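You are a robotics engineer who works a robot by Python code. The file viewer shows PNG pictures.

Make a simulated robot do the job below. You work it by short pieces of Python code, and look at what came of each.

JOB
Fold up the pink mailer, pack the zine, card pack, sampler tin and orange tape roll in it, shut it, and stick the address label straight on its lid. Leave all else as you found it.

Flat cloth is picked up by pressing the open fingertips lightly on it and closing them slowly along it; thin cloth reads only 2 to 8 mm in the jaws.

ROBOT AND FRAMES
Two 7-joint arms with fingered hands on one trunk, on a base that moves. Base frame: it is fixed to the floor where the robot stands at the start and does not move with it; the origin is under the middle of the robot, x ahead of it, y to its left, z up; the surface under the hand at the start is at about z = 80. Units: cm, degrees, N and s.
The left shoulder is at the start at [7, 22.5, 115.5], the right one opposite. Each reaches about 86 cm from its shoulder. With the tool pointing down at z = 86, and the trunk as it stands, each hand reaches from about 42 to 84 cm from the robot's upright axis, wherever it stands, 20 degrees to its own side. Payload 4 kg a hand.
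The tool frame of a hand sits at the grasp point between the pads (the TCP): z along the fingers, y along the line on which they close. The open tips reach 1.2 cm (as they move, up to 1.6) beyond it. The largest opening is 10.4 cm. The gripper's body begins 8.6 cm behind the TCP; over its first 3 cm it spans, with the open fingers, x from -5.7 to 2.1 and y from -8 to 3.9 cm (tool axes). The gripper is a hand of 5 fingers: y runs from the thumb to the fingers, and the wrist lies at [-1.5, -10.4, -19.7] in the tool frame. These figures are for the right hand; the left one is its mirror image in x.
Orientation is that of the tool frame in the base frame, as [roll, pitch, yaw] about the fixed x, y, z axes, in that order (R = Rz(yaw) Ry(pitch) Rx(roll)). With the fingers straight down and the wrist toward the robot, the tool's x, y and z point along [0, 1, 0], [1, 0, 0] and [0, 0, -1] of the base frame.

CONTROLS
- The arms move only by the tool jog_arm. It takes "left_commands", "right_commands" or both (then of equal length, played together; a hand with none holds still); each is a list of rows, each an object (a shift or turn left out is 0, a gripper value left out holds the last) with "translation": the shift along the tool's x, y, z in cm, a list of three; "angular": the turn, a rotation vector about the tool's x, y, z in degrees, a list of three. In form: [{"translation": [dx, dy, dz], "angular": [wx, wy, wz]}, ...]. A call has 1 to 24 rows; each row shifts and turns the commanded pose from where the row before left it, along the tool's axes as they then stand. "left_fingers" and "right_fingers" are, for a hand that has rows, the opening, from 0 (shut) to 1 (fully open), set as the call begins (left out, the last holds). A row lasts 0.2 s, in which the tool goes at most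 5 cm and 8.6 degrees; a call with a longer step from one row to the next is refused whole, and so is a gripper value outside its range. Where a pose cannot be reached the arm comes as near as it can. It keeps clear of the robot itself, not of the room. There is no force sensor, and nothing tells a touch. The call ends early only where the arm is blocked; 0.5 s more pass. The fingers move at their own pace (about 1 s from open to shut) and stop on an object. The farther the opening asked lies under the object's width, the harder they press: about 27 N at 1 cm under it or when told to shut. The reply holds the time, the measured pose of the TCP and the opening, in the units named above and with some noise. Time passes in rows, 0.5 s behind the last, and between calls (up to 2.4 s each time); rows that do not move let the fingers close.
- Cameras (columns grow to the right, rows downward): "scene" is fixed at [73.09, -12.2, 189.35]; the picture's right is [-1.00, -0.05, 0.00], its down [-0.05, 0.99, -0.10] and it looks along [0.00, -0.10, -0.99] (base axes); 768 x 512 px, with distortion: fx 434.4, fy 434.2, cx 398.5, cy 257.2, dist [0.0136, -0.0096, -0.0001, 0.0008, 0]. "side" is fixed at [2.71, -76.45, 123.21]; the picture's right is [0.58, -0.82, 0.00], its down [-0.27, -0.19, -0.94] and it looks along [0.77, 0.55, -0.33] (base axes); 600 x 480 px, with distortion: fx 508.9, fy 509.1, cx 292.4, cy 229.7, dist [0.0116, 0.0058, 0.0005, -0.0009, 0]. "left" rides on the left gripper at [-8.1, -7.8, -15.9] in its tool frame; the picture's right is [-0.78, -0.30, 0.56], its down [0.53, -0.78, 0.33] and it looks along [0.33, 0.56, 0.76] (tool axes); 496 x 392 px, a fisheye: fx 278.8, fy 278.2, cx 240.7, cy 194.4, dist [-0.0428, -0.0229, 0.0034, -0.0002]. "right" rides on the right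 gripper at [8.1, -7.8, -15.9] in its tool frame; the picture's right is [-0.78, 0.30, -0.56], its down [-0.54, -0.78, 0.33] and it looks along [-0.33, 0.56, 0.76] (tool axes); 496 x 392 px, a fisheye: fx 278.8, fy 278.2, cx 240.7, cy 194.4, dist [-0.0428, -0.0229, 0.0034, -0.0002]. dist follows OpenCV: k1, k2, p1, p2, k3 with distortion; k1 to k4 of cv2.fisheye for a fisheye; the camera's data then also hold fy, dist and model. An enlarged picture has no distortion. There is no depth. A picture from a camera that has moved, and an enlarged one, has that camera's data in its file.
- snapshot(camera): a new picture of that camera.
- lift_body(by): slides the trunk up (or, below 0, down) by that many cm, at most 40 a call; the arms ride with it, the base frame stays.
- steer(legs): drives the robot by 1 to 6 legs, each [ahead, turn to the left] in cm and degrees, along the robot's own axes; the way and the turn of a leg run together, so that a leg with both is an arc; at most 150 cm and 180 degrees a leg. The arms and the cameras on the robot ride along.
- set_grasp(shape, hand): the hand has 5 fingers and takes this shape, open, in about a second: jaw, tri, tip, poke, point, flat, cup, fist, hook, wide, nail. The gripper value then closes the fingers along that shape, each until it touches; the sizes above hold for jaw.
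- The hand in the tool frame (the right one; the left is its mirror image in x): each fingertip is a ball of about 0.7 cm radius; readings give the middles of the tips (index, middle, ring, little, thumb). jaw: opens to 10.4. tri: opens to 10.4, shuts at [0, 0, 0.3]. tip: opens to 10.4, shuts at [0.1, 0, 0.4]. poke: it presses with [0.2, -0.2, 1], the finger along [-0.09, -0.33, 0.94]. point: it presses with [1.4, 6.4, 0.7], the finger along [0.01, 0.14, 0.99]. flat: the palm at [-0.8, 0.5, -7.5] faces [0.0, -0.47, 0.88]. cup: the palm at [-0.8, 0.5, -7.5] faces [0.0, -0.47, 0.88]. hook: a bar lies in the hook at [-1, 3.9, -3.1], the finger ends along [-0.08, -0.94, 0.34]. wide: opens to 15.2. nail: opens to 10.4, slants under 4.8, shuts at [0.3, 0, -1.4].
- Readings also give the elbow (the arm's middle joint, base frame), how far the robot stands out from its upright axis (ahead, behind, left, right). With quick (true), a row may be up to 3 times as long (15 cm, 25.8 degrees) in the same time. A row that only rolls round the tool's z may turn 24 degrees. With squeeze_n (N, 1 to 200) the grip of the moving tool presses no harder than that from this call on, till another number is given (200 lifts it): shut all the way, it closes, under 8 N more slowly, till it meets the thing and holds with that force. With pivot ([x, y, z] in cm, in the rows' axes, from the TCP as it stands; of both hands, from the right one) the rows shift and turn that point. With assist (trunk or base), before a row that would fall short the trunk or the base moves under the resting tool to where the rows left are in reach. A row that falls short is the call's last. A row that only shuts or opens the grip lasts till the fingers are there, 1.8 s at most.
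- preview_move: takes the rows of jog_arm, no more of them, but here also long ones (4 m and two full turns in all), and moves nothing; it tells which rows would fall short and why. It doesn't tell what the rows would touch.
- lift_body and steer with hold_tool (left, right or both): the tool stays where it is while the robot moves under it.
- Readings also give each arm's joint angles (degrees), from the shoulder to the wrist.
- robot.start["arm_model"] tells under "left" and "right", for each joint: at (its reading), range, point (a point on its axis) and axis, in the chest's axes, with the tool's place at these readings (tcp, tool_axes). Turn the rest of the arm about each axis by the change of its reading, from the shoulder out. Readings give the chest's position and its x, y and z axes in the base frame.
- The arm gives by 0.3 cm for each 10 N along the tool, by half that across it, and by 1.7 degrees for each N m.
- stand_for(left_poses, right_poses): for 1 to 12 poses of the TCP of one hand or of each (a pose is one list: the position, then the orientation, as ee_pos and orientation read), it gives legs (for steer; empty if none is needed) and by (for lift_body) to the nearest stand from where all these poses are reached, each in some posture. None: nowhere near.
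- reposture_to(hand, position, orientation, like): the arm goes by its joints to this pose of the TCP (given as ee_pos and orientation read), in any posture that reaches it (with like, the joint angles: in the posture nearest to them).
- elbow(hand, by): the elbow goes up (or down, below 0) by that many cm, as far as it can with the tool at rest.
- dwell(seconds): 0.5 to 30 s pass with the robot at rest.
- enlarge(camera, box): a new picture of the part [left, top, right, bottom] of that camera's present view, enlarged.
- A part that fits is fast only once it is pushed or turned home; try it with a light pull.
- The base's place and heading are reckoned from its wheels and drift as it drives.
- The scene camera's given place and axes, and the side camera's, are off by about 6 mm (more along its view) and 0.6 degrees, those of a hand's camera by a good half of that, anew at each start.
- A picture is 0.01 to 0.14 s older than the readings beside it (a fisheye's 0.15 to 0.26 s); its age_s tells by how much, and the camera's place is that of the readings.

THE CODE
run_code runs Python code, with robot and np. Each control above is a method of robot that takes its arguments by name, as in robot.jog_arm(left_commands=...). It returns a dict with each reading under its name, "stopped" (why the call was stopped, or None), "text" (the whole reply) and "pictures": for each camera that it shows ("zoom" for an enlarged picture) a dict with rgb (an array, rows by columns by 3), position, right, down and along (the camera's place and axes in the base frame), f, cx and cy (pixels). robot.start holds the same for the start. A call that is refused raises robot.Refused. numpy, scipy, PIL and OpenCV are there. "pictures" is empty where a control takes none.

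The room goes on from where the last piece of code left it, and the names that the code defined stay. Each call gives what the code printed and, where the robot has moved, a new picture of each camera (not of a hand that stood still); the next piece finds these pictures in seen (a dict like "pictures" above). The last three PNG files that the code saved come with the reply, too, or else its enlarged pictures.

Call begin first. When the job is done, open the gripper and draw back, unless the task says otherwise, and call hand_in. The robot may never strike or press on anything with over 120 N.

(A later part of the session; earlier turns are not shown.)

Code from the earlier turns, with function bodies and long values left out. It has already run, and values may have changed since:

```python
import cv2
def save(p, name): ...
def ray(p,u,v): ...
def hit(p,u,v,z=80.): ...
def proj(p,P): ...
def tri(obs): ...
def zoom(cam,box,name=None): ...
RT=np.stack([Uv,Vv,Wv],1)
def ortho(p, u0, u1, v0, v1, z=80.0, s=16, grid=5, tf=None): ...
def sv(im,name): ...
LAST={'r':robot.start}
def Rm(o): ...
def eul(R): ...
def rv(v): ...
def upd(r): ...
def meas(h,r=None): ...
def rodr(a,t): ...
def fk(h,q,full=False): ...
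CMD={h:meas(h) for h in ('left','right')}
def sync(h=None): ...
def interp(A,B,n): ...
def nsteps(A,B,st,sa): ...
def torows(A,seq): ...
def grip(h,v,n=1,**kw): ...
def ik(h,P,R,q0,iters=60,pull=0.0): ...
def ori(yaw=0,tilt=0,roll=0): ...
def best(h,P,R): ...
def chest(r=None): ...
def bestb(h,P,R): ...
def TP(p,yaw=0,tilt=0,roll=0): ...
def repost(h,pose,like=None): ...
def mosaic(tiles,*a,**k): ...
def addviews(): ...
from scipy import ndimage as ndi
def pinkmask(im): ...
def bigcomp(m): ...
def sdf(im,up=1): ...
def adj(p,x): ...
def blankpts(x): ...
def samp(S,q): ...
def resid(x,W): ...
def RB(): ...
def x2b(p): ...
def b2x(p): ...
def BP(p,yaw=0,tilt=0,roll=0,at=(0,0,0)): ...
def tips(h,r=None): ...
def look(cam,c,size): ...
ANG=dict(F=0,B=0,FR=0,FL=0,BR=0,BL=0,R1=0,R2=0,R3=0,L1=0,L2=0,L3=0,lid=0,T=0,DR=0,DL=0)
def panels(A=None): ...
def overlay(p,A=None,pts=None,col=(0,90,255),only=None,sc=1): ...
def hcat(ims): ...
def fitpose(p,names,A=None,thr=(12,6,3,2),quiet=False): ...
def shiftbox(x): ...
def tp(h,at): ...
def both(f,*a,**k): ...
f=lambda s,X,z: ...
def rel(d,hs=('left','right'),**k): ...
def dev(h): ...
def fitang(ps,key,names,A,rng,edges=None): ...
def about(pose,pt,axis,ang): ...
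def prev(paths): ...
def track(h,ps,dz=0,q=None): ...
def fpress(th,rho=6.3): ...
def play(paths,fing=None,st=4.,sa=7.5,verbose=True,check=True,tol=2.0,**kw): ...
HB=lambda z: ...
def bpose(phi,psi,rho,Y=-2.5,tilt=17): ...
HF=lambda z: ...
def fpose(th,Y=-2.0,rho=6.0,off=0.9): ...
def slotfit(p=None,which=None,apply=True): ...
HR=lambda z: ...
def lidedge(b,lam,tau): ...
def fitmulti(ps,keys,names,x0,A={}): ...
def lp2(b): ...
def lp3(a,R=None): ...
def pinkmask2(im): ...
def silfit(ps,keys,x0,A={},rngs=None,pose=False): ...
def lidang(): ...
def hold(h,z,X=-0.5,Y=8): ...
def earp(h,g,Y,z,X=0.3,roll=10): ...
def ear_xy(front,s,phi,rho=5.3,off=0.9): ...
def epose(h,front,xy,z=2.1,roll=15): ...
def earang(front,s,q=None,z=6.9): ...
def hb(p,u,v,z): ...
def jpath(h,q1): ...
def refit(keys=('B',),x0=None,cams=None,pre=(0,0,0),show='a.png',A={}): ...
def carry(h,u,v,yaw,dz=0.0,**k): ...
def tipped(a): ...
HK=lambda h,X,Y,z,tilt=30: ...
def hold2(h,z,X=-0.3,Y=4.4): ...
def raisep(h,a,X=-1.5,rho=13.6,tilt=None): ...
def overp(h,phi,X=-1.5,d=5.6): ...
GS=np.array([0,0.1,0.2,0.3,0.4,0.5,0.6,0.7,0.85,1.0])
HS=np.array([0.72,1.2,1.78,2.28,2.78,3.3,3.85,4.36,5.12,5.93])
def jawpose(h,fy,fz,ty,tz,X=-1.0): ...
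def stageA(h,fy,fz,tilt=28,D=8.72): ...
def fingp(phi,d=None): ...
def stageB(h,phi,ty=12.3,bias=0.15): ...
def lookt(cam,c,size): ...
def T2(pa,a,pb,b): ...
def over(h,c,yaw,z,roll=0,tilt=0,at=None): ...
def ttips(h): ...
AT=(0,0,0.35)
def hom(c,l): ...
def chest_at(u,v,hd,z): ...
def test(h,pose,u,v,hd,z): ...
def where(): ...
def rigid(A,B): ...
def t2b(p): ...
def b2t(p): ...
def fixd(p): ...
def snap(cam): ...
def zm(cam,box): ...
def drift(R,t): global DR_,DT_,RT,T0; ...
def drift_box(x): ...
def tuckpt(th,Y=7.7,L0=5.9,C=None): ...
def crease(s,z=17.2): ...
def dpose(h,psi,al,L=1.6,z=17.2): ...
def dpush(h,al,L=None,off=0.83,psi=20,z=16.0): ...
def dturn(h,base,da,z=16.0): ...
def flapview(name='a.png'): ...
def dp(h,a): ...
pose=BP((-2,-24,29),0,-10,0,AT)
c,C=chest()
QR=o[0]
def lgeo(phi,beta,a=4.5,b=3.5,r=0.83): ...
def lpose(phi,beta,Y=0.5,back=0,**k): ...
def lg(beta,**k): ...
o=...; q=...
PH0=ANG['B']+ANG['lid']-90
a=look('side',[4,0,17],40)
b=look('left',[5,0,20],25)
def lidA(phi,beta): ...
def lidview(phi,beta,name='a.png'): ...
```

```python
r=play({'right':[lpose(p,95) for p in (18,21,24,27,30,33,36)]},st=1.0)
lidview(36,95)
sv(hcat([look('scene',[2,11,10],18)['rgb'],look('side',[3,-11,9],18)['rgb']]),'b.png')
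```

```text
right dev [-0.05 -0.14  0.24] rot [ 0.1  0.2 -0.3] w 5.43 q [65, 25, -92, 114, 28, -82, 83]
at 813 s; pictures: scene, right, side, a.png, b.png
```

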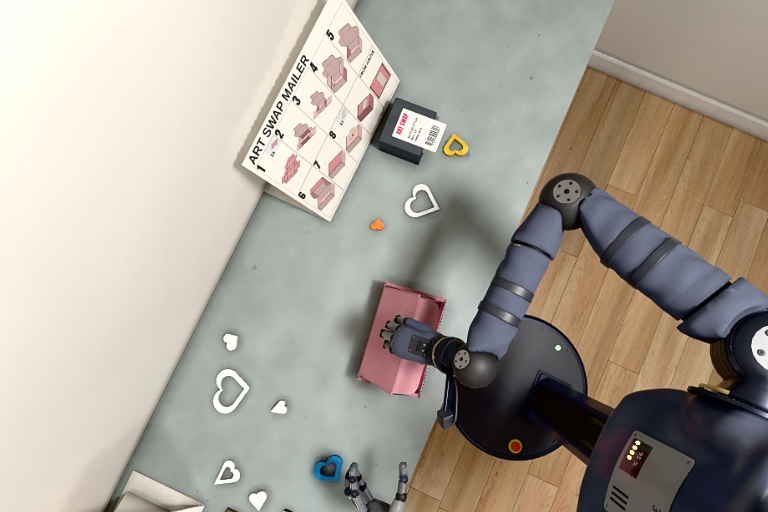

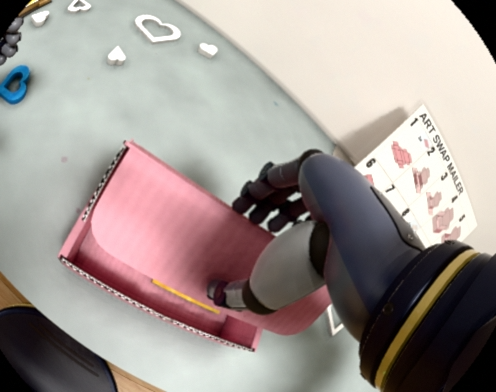

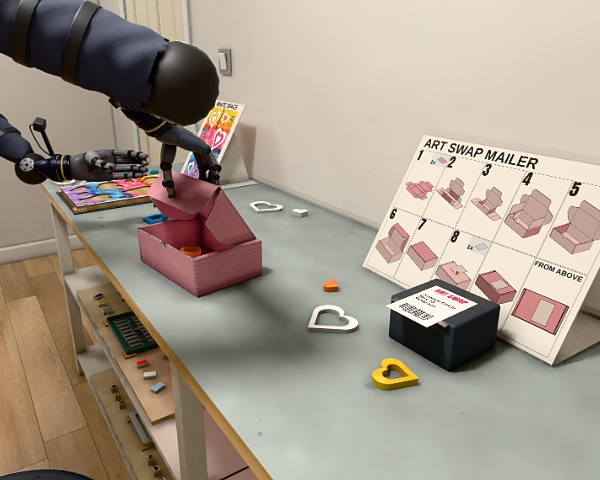

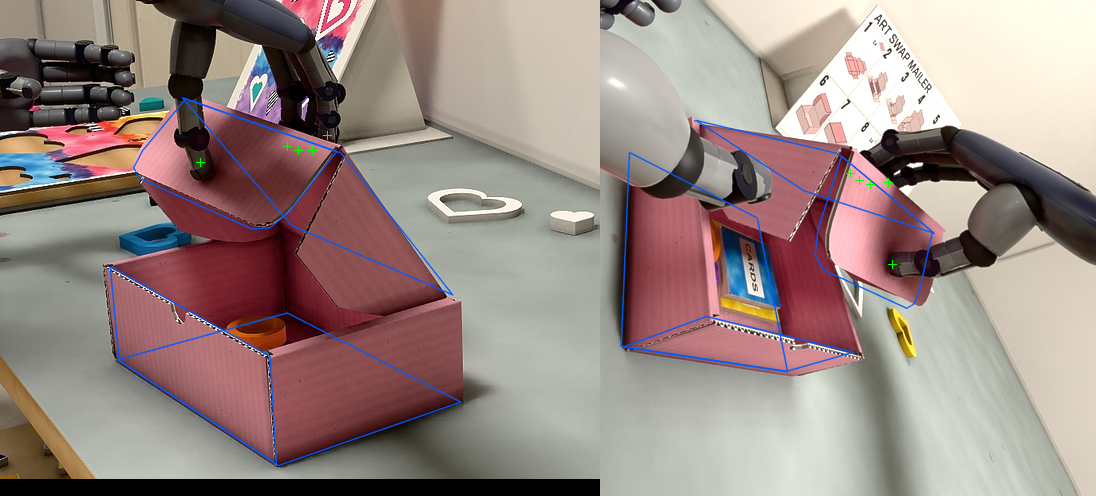

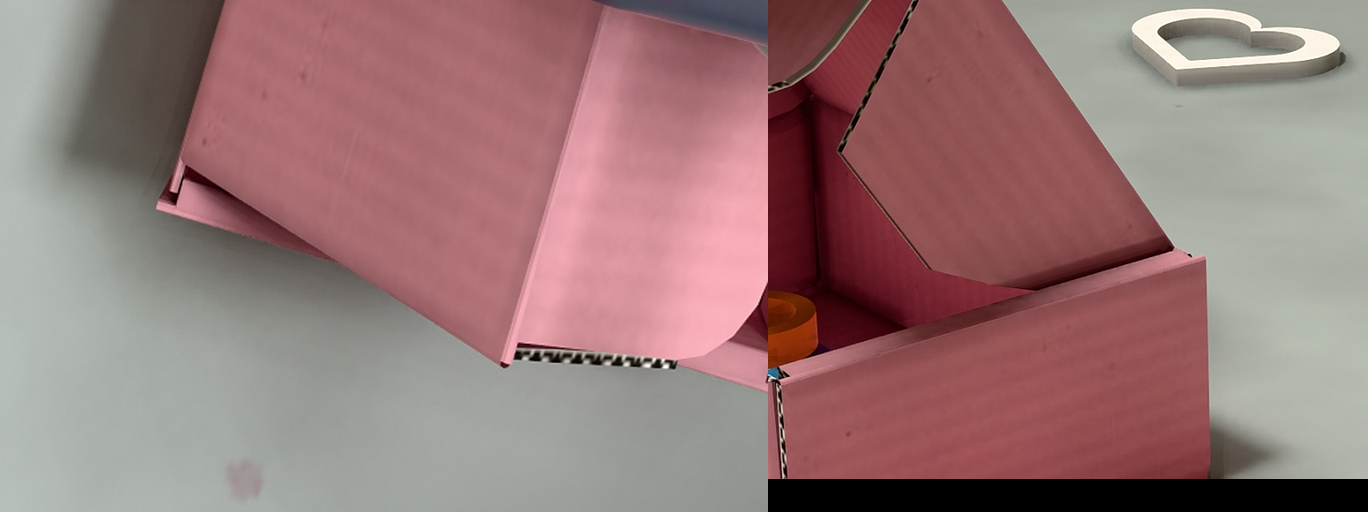

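```python
r=play({'right':[lpose(p,95) for p in (39,42,45,48,50,52)]},st=1.0)
ps=[look('scene',[0,0,3],60),look('side',[0,-3,8],42),snap('left'),snap('right')]
F_=silfit(ps,['B','lid','T'],[90,52,95],pose=True);print(F_)
lidview(52,95)
sv(hcat([look('scene',[-7,7,10],16)['rgb'],look('side',[-6,-8,10],16)['rgb'],look('left',[-6,8,10],14)['rgb']]),'b.png')
```

```text
right dev [-0.21 -0.02  0.14] rot [0.4 0.2 0.3] w 5.24 q [56, 27, -101, 119, -2, -84, 94]
{'B': 89.1, 'lid': 51.6, 'T': 94.9, 'pose': array([0.02, 0.1 , 0.04])}
at 815 s; pictures: scene, right, side, a.png, b.png
```

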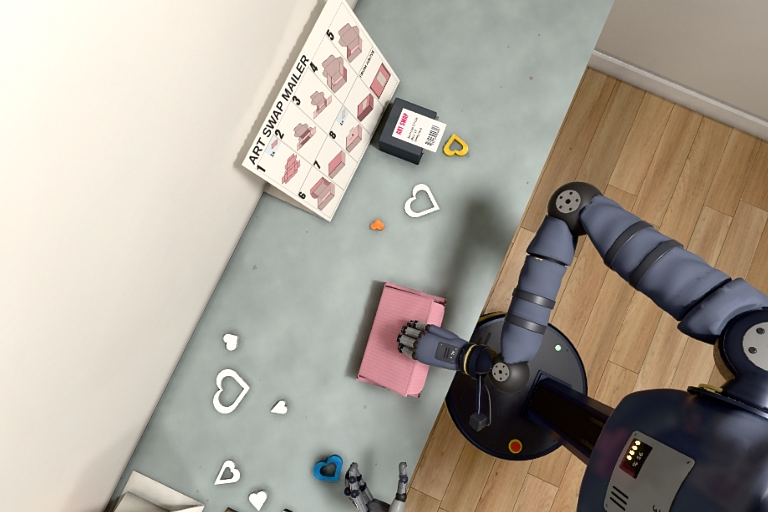

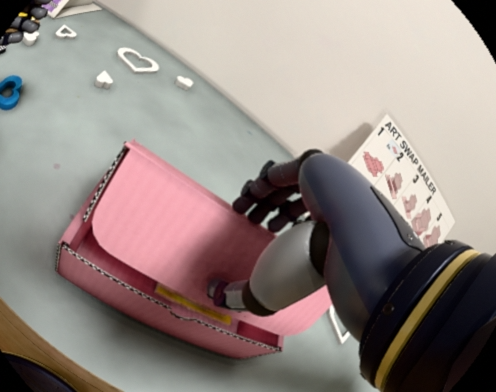

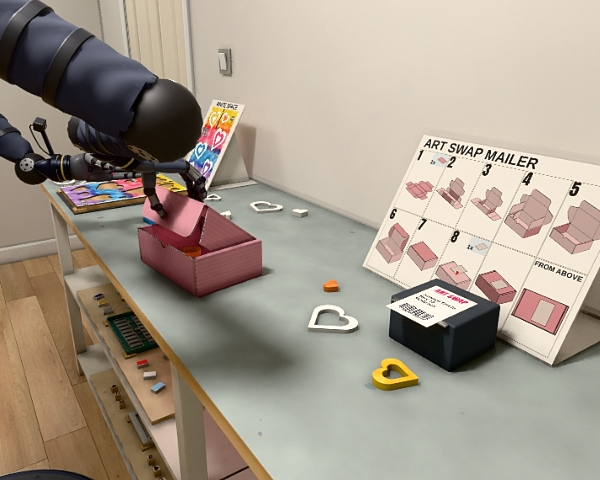

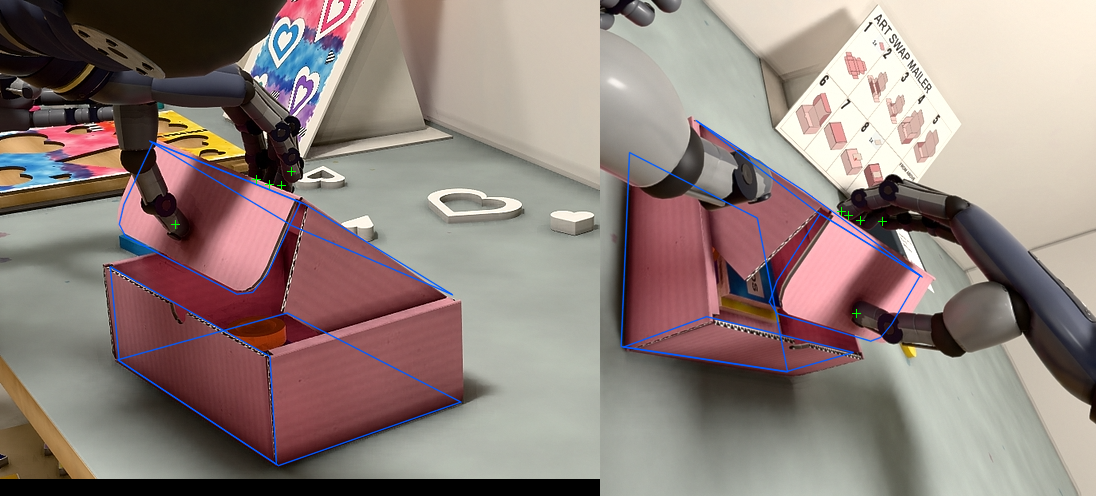

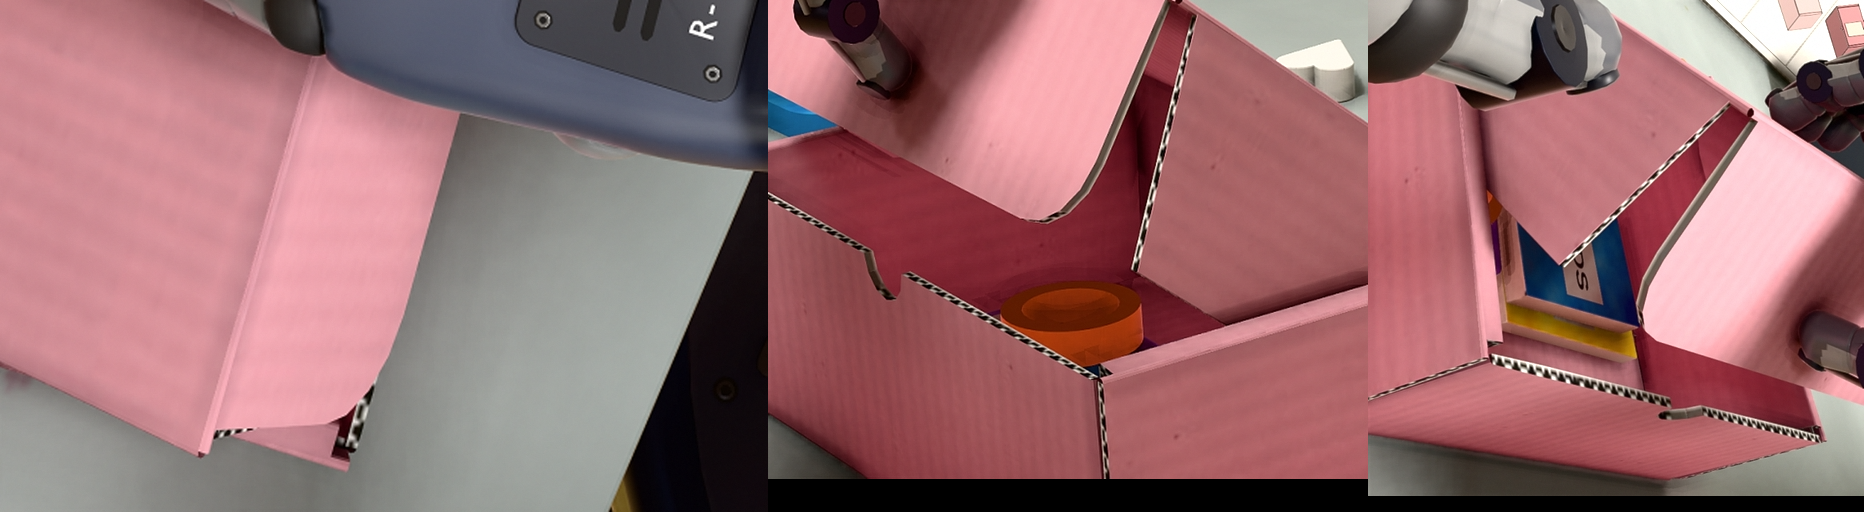

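```python
r=play({'right':[lpose(52,98),lpose(52,101),lpose(52,104),lpose(52,104)]},fing={'right':0.465},st=1.0)
r=play({'right':[lpose(p,104) for p in (54,56,58)]},st=1.0)
print(tips('right').round(2))
ps=[look('scene',[0,0,3],60),look('side',[0,-3,8],42),snap('left'),snap('right')]
F_=silfit(ps,['B','lid','T'],[89,58,103],pose=True);print(F_)
sv(hcat([look('scene',[-7,7,10],14)['rgb'],look('side',[-6,-7,9],14)['rgb'],look('left',[-6,7,9],12)['rgb']]),'b.png')
sv(look('right',[-7,3,8],18)['rgb'],'a.png')
```

```text
right dev [-0.21  0.09  0.09] rot [0.3 0.2 0. ] w 4.52 q [55, 27, -103, 118, -10, -84, 97]
right dev [-0.15  0.01  0.26] rot [0.3 0.2 0. ] w 4.69 q [52, 27, -106, 117, -21, -85, 100]
[[-1.28  1.11 14.24]
 [-1.17 -0.61 14.25]
 [-1.57 -2.23 14.4 ]
 [-2.18 -3.82 15.47]
 [-6.8   0.51 11.53]]
{'B': 88.3, 'lid': 59.0, 'T': 102.7, 'pose': array([-0.01,  0.09,  0.07])}
at 817 s; pictures: scene, right, side, b.png, a.png
```

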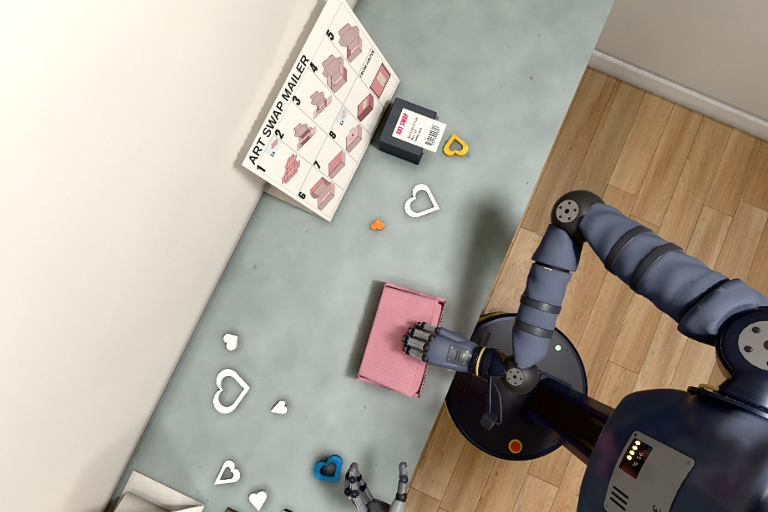

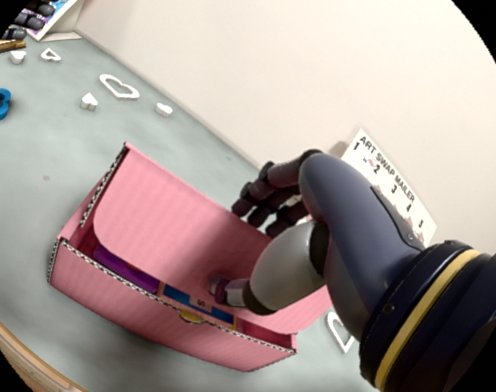

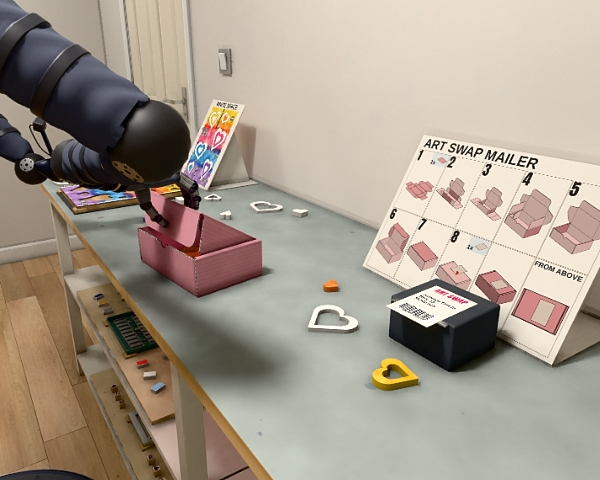

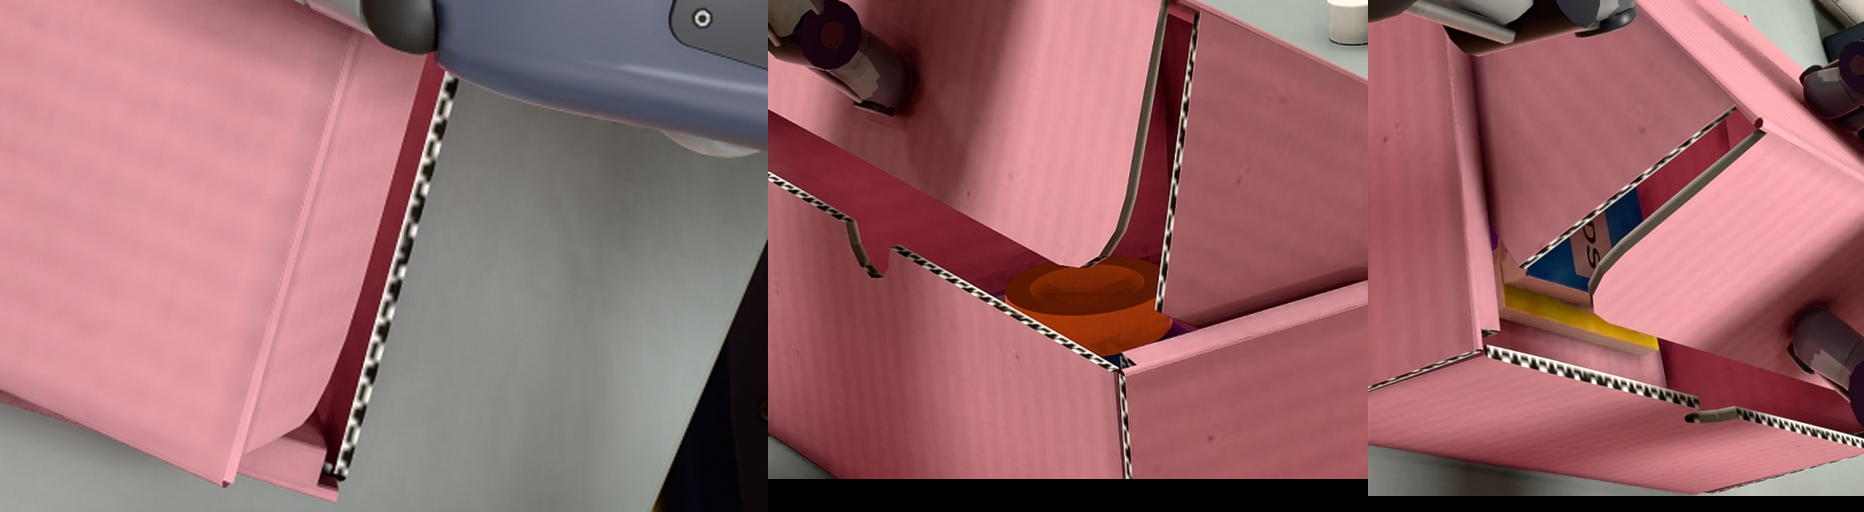

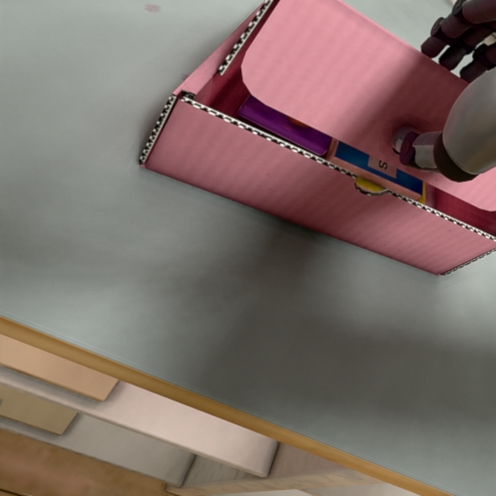

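```python
r=play({'right':[lpose(p,104) for p in (60,62,64,66,68)]},st=1.0)
print(tips('right').round(2))
sv(hcat([look('scene',[-7,7,10],14)['rgb'],look('side',[-6,-4,8],20)['rgb'],look('left',[-6,5,8],14)['rgb']]),'b.png')
```

```text
right dev [-0.04 -0.05  0.22] rot [0.3 0.3 0.3] w 4.67 q [47, 26, -112, 110, -38, -87, 107]
[[-1.97  1.04 12.66]
 [-2.02 -0.66 12.61]
 [-2.43 -2.29 12.68]
 [-3.21 -3.88 13.63]
 [-7.11  0.44  8.96]]
at 819 s; pictures: scene, right, side, b.png
```

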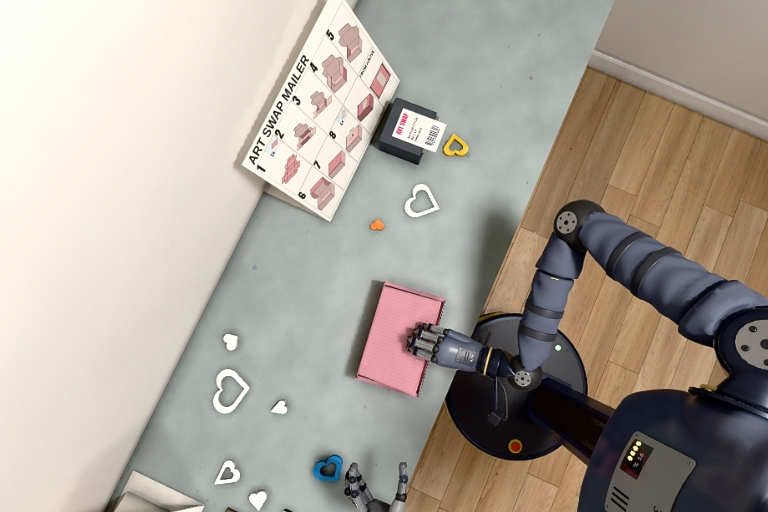

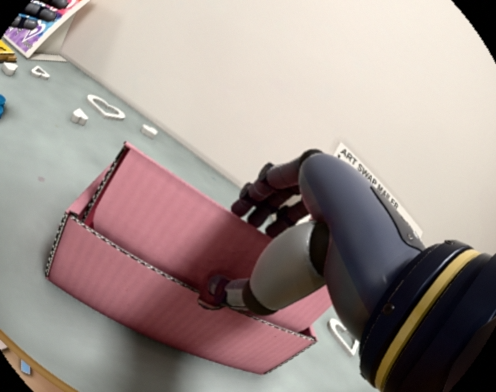

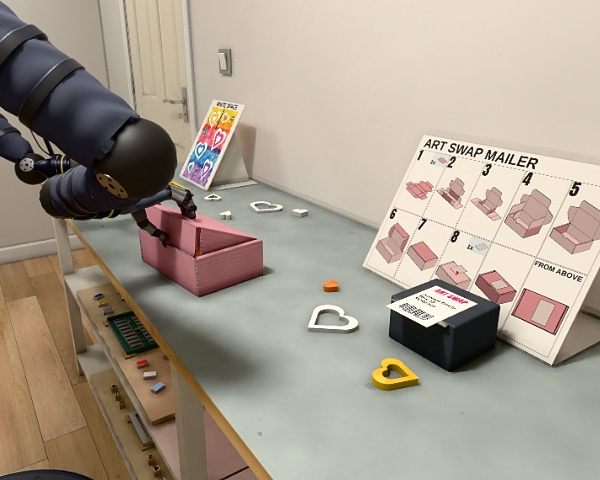

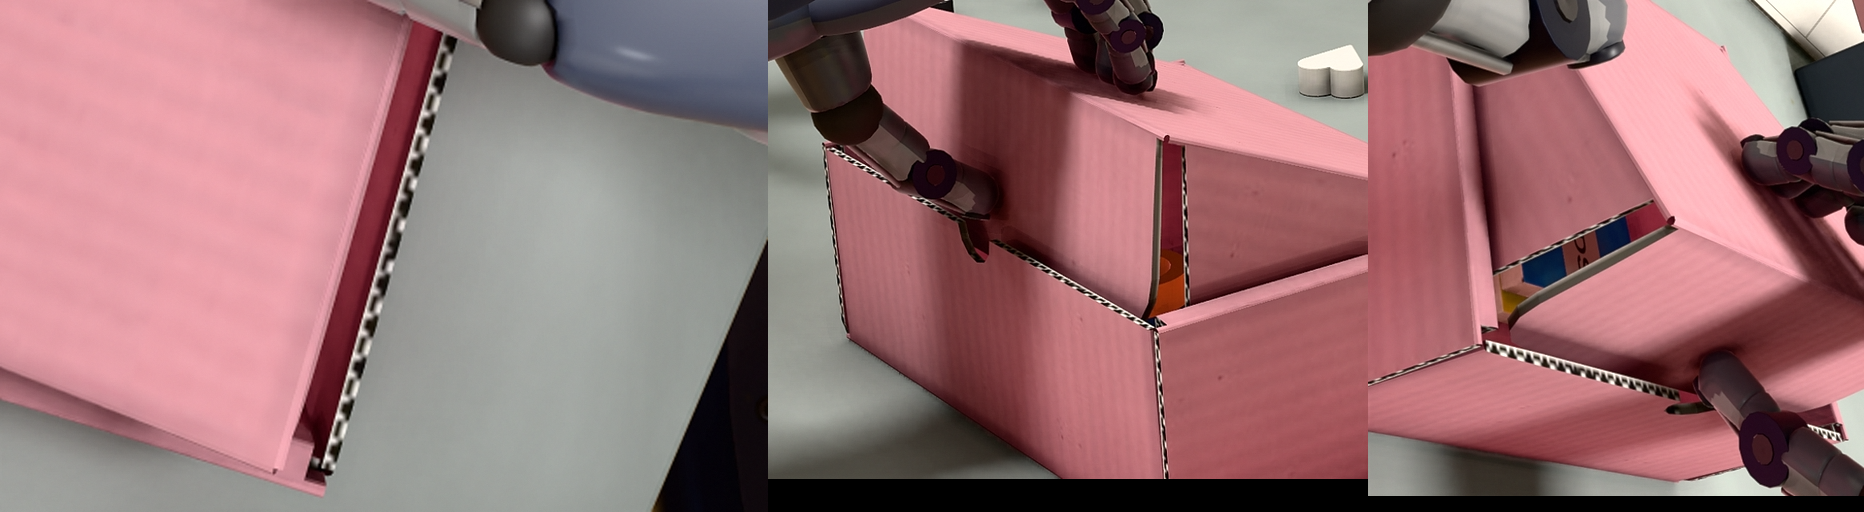

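```python
ANG['B']=88.5
ft=np.array(LAST['r']['right_fingertips'])[:2].mean(0);print(ft)
P0=b2x(CMD['right'][0]+CMD['right'][1]@ft);H_=panels()['lid'][0];rel0=P0-H_;print(P0,rel0)
y_=CMD['right'][1][:,1]@RB();t0=np.degrees(np.arctan2(y_[2],y_[0]));print(t0)
def fpose(phi,tilt):
    f=np.radians(68);u=np.array([-np.sin(f),0,np.cos(f)])
    v=rel0-u*0.7*np.radians((t0-tilt)+(phi-68));v=rv([0,-(phi-68),0])@v
    return BP(H_+v,0,tilt,0,ft)
r=play({'right':[fpose(68+(t0-t)*0.06,t) for t in np.linspace(t0,-5,8)[1:]]},st=1.5,sa=5.5)
print(tips('right').round(2))
r=play({'right':[fpose(p,-5) for p in (73,76,79,82,85)]},st=1.0)
print(tips('right').round(2))
sv(hcat([look('scene',[0,0,8],36)['rgb'],look('side',[-2,-4,6],32)['rgb']]),'b.png')
```

```text
[-0.27  3.09  0.38]
[-1.96  0.23 12.43] [-9.46 10.63  4.74]
37.20498063802218
right dev [-0.04 -0.22  0.17] rot [ 0.2  0.3 -0.1] w 4.73 q [60, 26, -95, 112, 26, -80, 84]
[[-1.65  0.86 11.98]
 [-1.72 -0.84 11.99]
 [-1.59 -2.59 12.21]
 [-1.25 -4.01 13.49]
 [-7.94  0.27 12.7 ]]
right dev [0.11 0.06 0.23] rot [ 0.2  0.2 -0.1] w 4.8 q [58, 25, -97, 111, 23, -78, 86]
[[-2.07  1.14  9.62]
 [-2.1  -0.54  9.62]
 [-2.01 -2.3   9.84]
 [-1.68 -3.73 11.12]
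 [-8.36  0.55 10.32]]
at 823 s; pictures: scene, right, side, b.png
```

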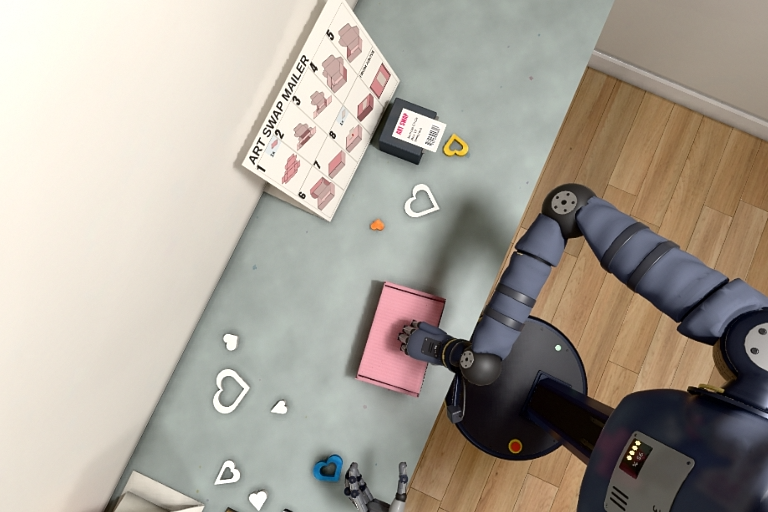

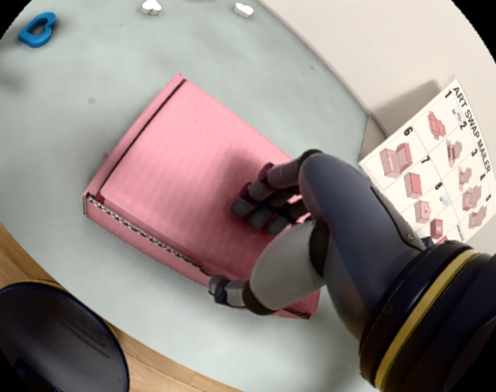

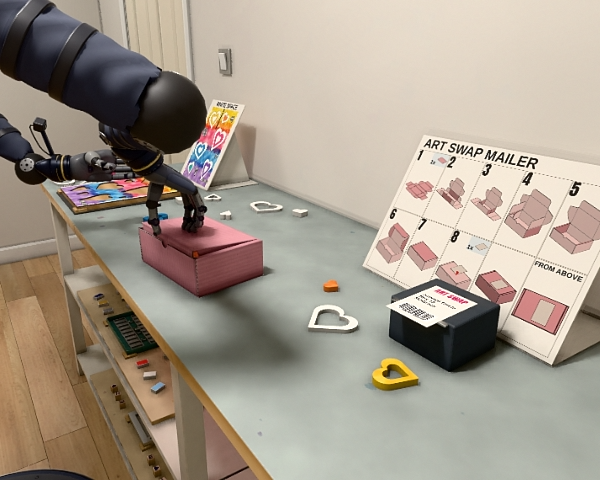

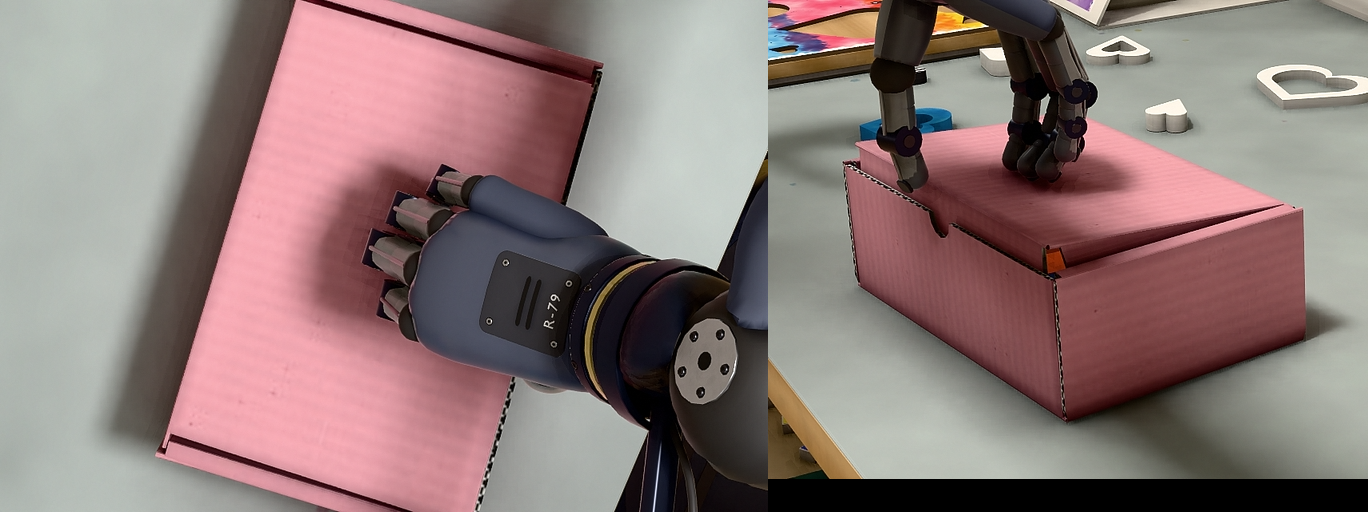

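```python
for p in (88,90,91.5,93,94.5):
    r=play({'right':[fpose(p,-5)]*2},st=1.0,verbose=False);print(p,dev('right').round(2),tips('right')[[0,1,4]].round(2).tolist())
    if dev('right')[2]>0.6: break
sv(hcat([look('left',[-4,6,8],22)['rgb'],look('side',[-2,-4,6],32)['rgb']]),'b.png')
```

```text
88 [0.05 0.05 0.26] [[-2.13, 1.1, 9.19], [-2.24, -0.5, 9.25], [-8.46, 0.54, 9.83]]
90 [0.11 0.07 0.31] [[-2.08, 1.18, 8.86], [-2.15, -0.53, 8.83], [-8.41, 0.56, 9.54]]
91.5 [-0.05 -0.15  0.22] [[-2.25, 0.96, 8.52], [-2.31, -0.75, 8.49], [-8.57, 0.34, 9.2]]
93 [0.02 0.08 0.29] [[-2.16, 1.19, 8.34], [-2.09, -0.61, 8.3], [-8.49, 0.58, 9.0]]
94.5 [ 0.02 -0.02  0.48] [[-2.32, 1.13, 8.35], [-2.14, -0.57, 8.24], [-8.48, 0.48, 8.92]]
at 827 s; pictures: scene, right, side, b.png
```

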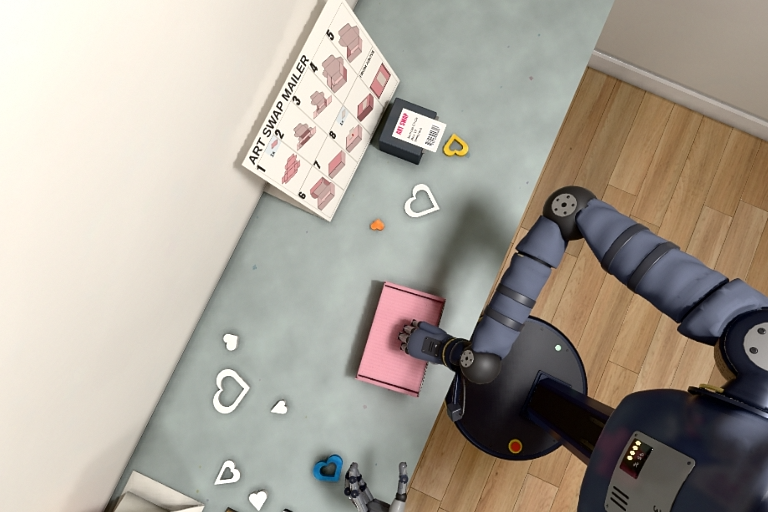

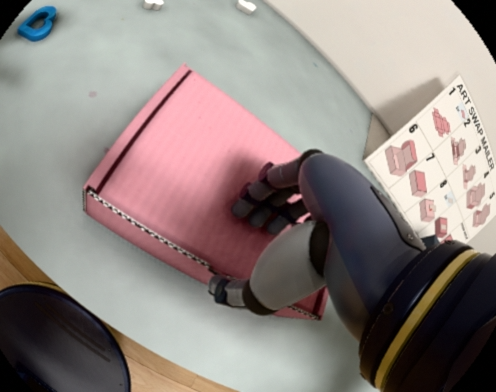

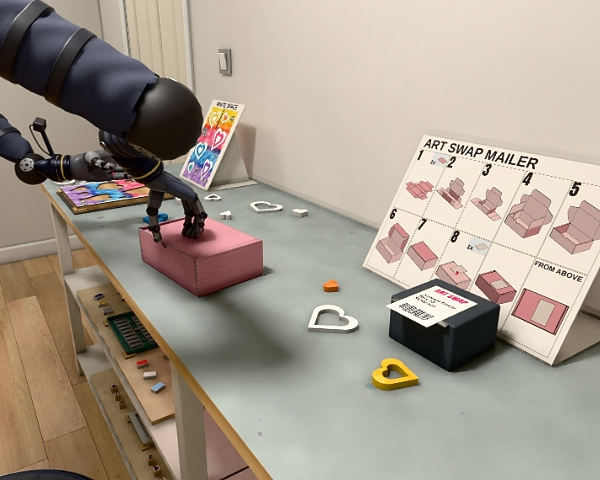

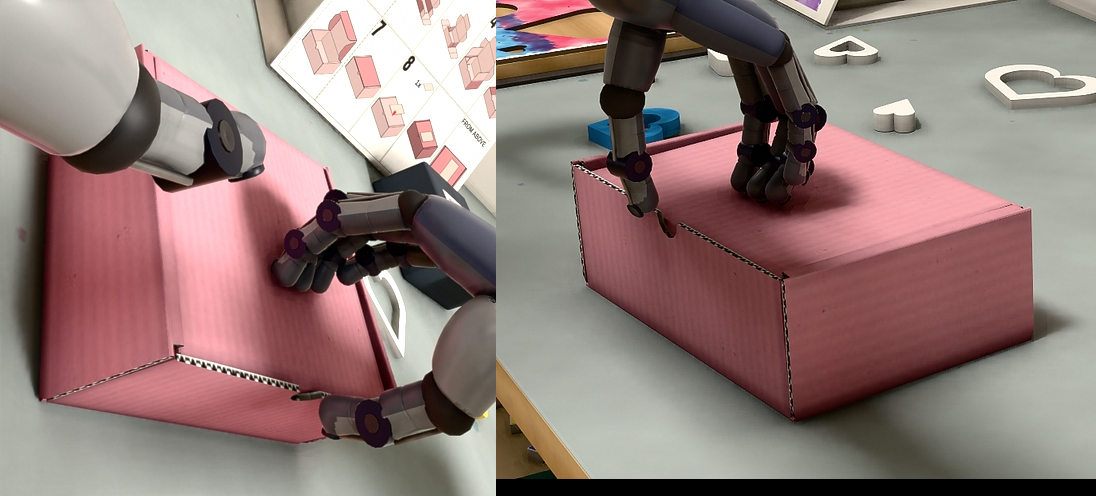

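```python
upd(robot.dwell(seconds=10))
r=play({'right':[fpose(p,-5) for p in (93,91.5,90,88,86,83,80,76)]},st=1.0)
r=rel([0,0,4],hs=('right',),st=1.5)
r=play({'right':[BP((-4,-18,20),5,0,0,AT)]},st=3)
ps=[look('scene',[0,0,3],50),look('side',[0,-3,5],36),snap('left'),snap('right')]
F_=silfit(ps,['lid'],[88],A={'T':88},pose=True);print(F_)
sv(hcat([look('left',[-4,6,8],22)['rgb'],look('side',[-2,-4,6],30)['rgb']]),'b.png')
```

```text
right dev [ 0.08 -0.09  0.13] rot [0.3 0.3 0.1] w 4.81 q [59, 26, -96, 112, 25, -79, 85]
right dev [-0.   -0.11  0.03] rot [0.3 0.3 0.1] w 4.81 q [62, 26, -93, 116, 29, -83, 84]
right dev [ 0.01 -0.11 -0.09] rot [0.4 0.  0.1] w 4.81 q [68, 61, -90, 125, 37, -58, 63]
{'lid': 91.7, 'pose': array([ 0.18,  0.04, -0.07])}
at 842 s; pictures: scene, right, side, b.png
```

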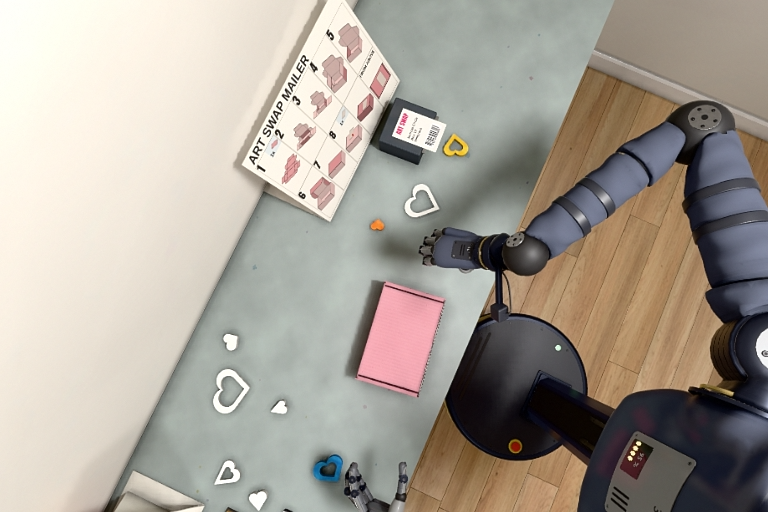

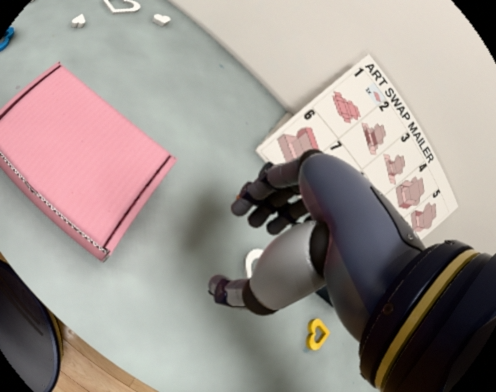

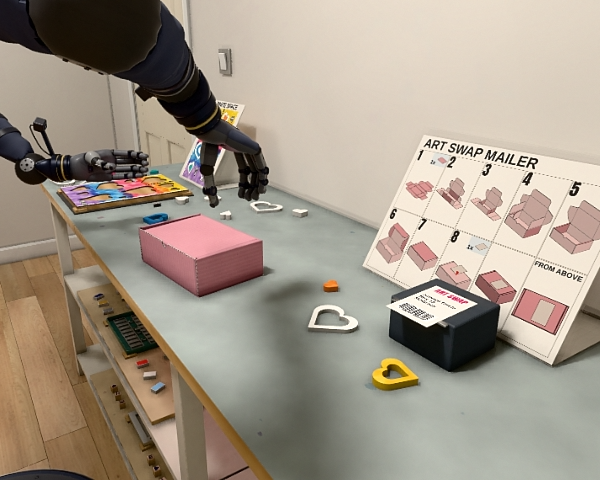

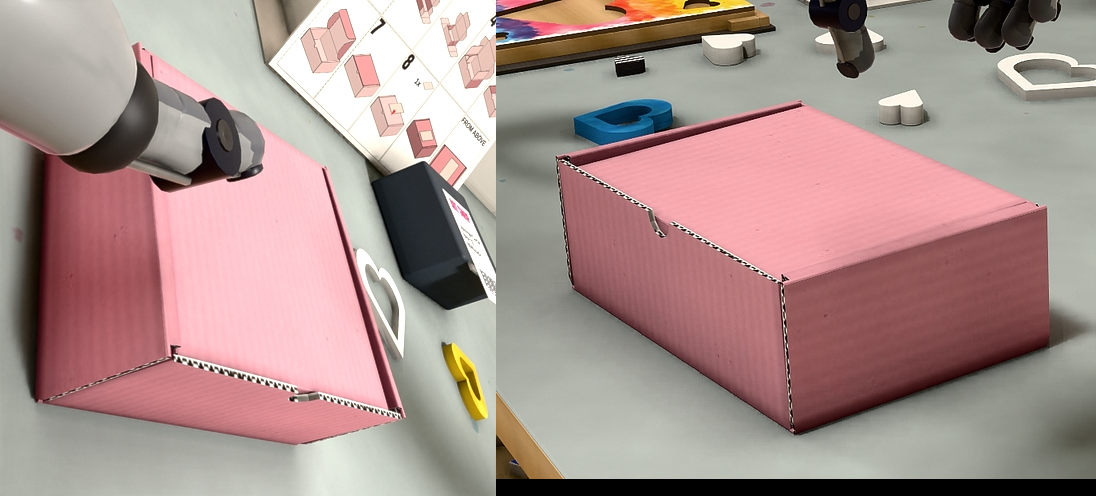

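```python
shiftbox([0.1,0.04,0]);ANG.update(lid=92.5,T=88)
r=upd(robot.set_grasp(shape='tri',hand='right')); sync('right')
def TPa(p,yaw,tilt,roll=0,at=AT):
    R=RT@ori(yaw,tilt,roll);return (t2b(p)-R@np.array(at,float),R)
c,C=chest();q=np.array(r['right_joint angles'])
for p,t in (((68,-15,100),25),((70,-25,95),45),((74,-25,88),60),((79.6,-24.7,87.3),65),((79.6,-24.7,87.3),72)):
    P=TPa(p,3,t);o=ik('right',C.T@(P[0]-c),C.T@P[1],q,pull=15);q=o[0];print(p,t,q.round(0),round(o[1],2),round(o[2]),b2t(c+C@o[3][3]).round(0),b2t(c+C@o[3][5]).round(0))
prev({'right':[TPa((68,-15,100),3,25),TPa((70,-25,95),3,45),TPa((74,-25,88),3,60),TPa((79.6,-24.7,87.3),3,65)]})
r=play({'right':[TPa((68,-15,100),3,25),TPa((71,-27,95),3,45)]},fing={'right':0.4},st=3,sa=6)
sv(hcat([lookt('right',(82,-24.4,86),20)['rgb'],lookt('side',(82,-24.4,86),20)['rgb']]),'a.png')
```

```text
(68, -15, 100) 25 [ 40.  86. -76. 117. -18. -27. 103.] 0.0 27 [ 27. -31. 130.] [ 50. -17. 114.]
(70, -25, 95) 45 [ 24.  78. -73.  88. -89. -41. 170.] 0.15 2 [ 28. -30. 125.] [ 49. -27. 102.]
(74, -25, 88) 60 [ 28.  58. -84.  64. -90. -61. 170.] 2.61 2 [ 34. -25. 116.] [ 51. -25.  90.]
(79.6, -24.7, 87.3) 65 [ 32.  49. -83.  52. -90. -60. 170.] 4.04 2 [ 37. -22. 114.] [ 56. -23.  89.]
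(79.6, -24.7, 87.3) 72 [ 32.  46. -83.  48. -90. -67. 170.] 5.03 2 [ 38. -21. 112.] [ 56. -22.  87.]
every row is in reach
right fingertips at the last pose, as now bent (base frame): [[65.9, -51.0, 92.7], [65.5, -52.7, 92.7], [57.5, -51.8, 89.2], [56.7, -52.8, 89.2], [60.8, -50.3, 82.2]]
right dev [-0.18 -0.03  0.08] rot [-0.1  0.2  0.2] w 4.13 q [-16, 53, 2, 84, 7, 15, 45]
at 848 s; pictures: scene, right, side, a.png
```

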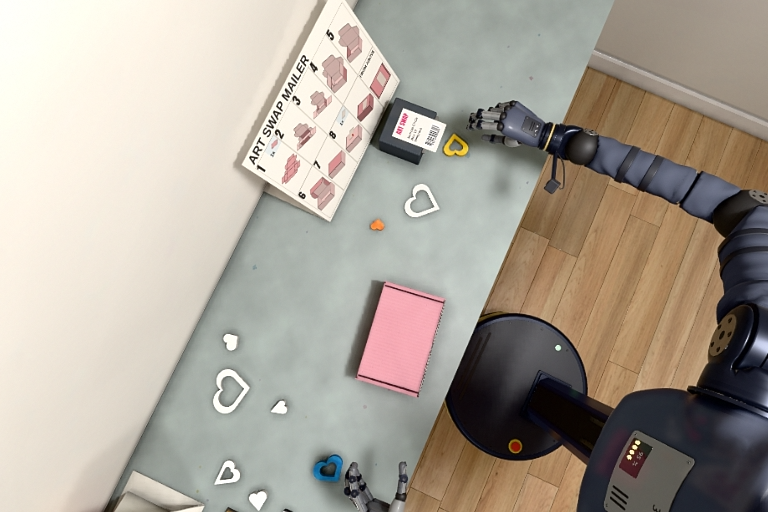

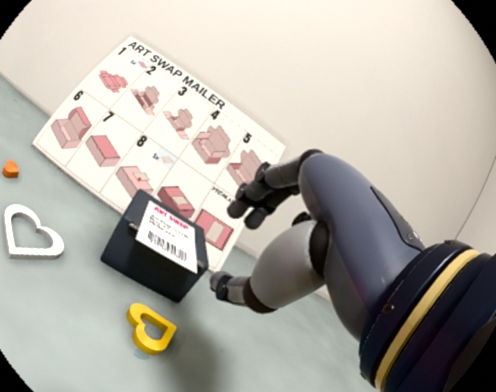

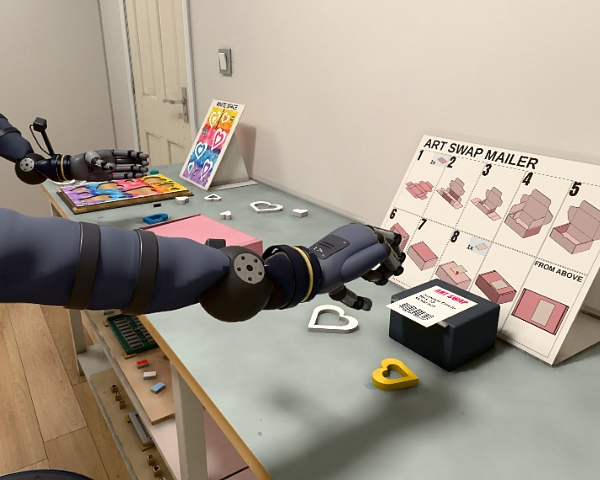

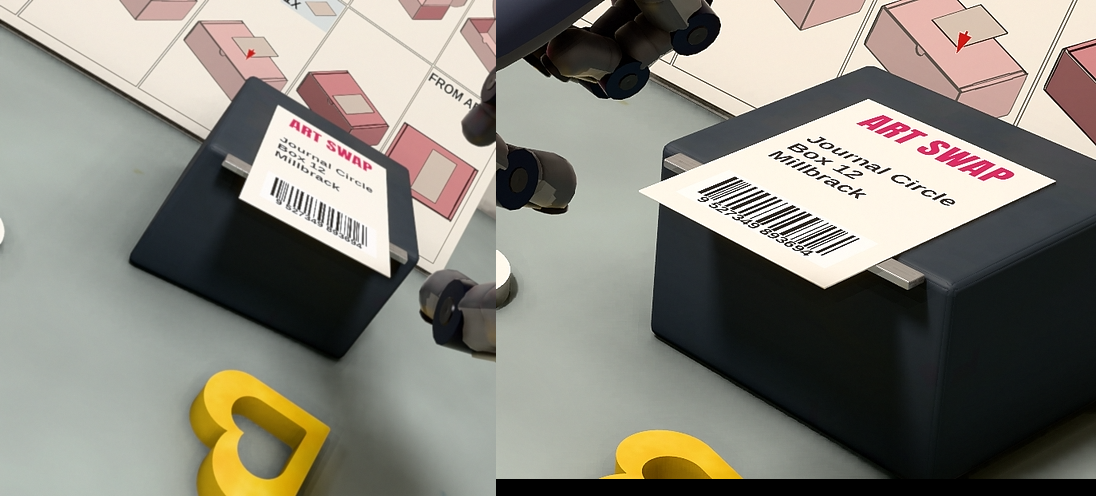

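```python
def labcorners(p,guess,thr=None):
    """corners of the bright label near projected guess (table pts)"""
    im=p['rgb'].astype(float);g=im.min(2);q=proj(p,t2b(guess))
    m=np.zeros(g.shape,np.uint8);cq=q.mean(0);cv2.fillPoly(m,[np.round(cq+(q-cq)*1.22).astype(np.int32)],1)
    m0=np.zeros(g.shape,np.uint8);cv2.fillPoly(m0,[np.round(cq+(q-cq)*0.8).astype(np.int32)],1)
    t=thr or 0.8*np.percentile(g[m0>0],80)
    b=ndi.binary_fill_holes((g>t)&(m>0));l,n=ndi.label(b);k=np.bincount(l[m0>0]).argmax();b=(l==k).astype(np.uint8)
    cn=max(cv2.findContours(b,cv2.RETR_EXTERNAL,cv2.CHAIN_APPROX_NONE)[0],key=len)[:,0].astype(float)
    c4=np.array([cn[np.argmax((cn-cq)@((x-cq)/np.linalg.norm(x-cq)))] for x in q])
    ap=cv2.approxPolyDP(cn.astype(np.float32),8,True)[:,0]
    if len(ap)>=4: c4=np.array([ap[np.argmin(np.linalg.norm(ap-x,axis=1))] for x in q])
    L=[]
    for i in range(4):
        a,bb=c4[i],c4[(i+1)%4];d=(bb-a)/np.linalg.norm(bb-a);s=(cn-a)@d;e=np.abs((cn-a)@[-d[1],d[0]])
        P=cn[(s>6)&(s<np.linalg.norm(bb-a)-6)&(e<3)];v=cv2.fitLine(P.astype(np.float32),cv2.DIST_HUBER,0,0.01,0.01).ravel()
        nrm=np.array([-v[1],v[0]]);nrm*=np.sign(nrm@(v[2:]-cq));L.append((nrm,nrm@v[2:]+0.5))
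    return np.array([np.linalg.solve([L[i-1][0],L[i][0]],[L[i-1][1],L[i][1]]) for i in range(4)])
def rect(c,yaw,z,l=11.25,w=7.52): return np.array([[-l/2,w/2,0],[-l/2,-w/2,0],[l/2,-w/2,0],[l/2,w/2,0]])@rv([0,0,yaw]).T+[c[0],c[1],z]
G=rect((83.9,-24.6),3.1,87.3)
V1=lookt('right',(83,-24.4,87),20);S1=lookt('side',(83,-24.4,87),20);SC=lookt('scene',(84,-24.4,87),24)
r=play({'right':[TPa((73,-30,91),3,55)]},st=2,sa=5)
V2=lookt('right',(83,-24.4,87),20)
ims=[];CS=[]
for p in (V1,V2,S1,SC):
    c4=labcorners(p,G);CS.append(c4);im=np.ascontiguousarray(p['rgb']).copy()
    for x in c4: cv2.drawMarker(im,tuple(int(round(v)) for v in x),(255,0,0),cv2.MARKER_CROSS,9,1)
    ims.append(im)
sv(hcat(ims[:3]),'a.png')
for name,idx in (('hand',(0,1)),('fixed',(2,3)),('all',(0,1,2,3))):
    X=np.array([b2t(tri([((V1,V2,S1,SC)[j],*CS[j][i]) for j in idx])[0]) for i in range(4)]);print(name,X.round(2).tolist(),X.mean(0).round(2))
from scipy.optimize import least_squares
for j in (0,1):
    o=least_squares(lambda x:(proj((V1,V2)[j],t2b(rect(x[:2],x[2],x[3])))-CS[j]).ravel(),[84,-24.5,3,87.3]);print(j,o.x.round(2),np.abs(o.fun).max().round(1))
```

```text
right dev [-0.09 -0.06 -0.05] rot [-0.3  0.  -0.2] w 4.13 q [-2, 44, -3, 58, 4, 37, 40]
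hand [[78.7, -21.5, 87.35], [79.02, -29.14, 87.42], [90.4, -28.51, 87.49], [90.18, -20.89, 87.43]] [ 84.57 -25.01  87.42]
fixed [[78.13, -20.91, 87.34], [78.58, -28.42, 87.31], [89.83, -27.82, 87.34], [89.41, -20.31, 87.35]] [ 83.99 -24.37  87.33]
all [[78.07, -21.25, 87.52], [78.43, -28.73, 87.56], [89.66, -28.13, 87.59], [89.32, -20.65, 87.56]] [ 83.87 -24.69  87.56]
0 [ 83.81 -24.8    3.07  87.72] 0.7
1 [ 84.02 -25.07   3.05  87.56] 0.9
at 849 s; pictures: scene, right, side, a.png
```

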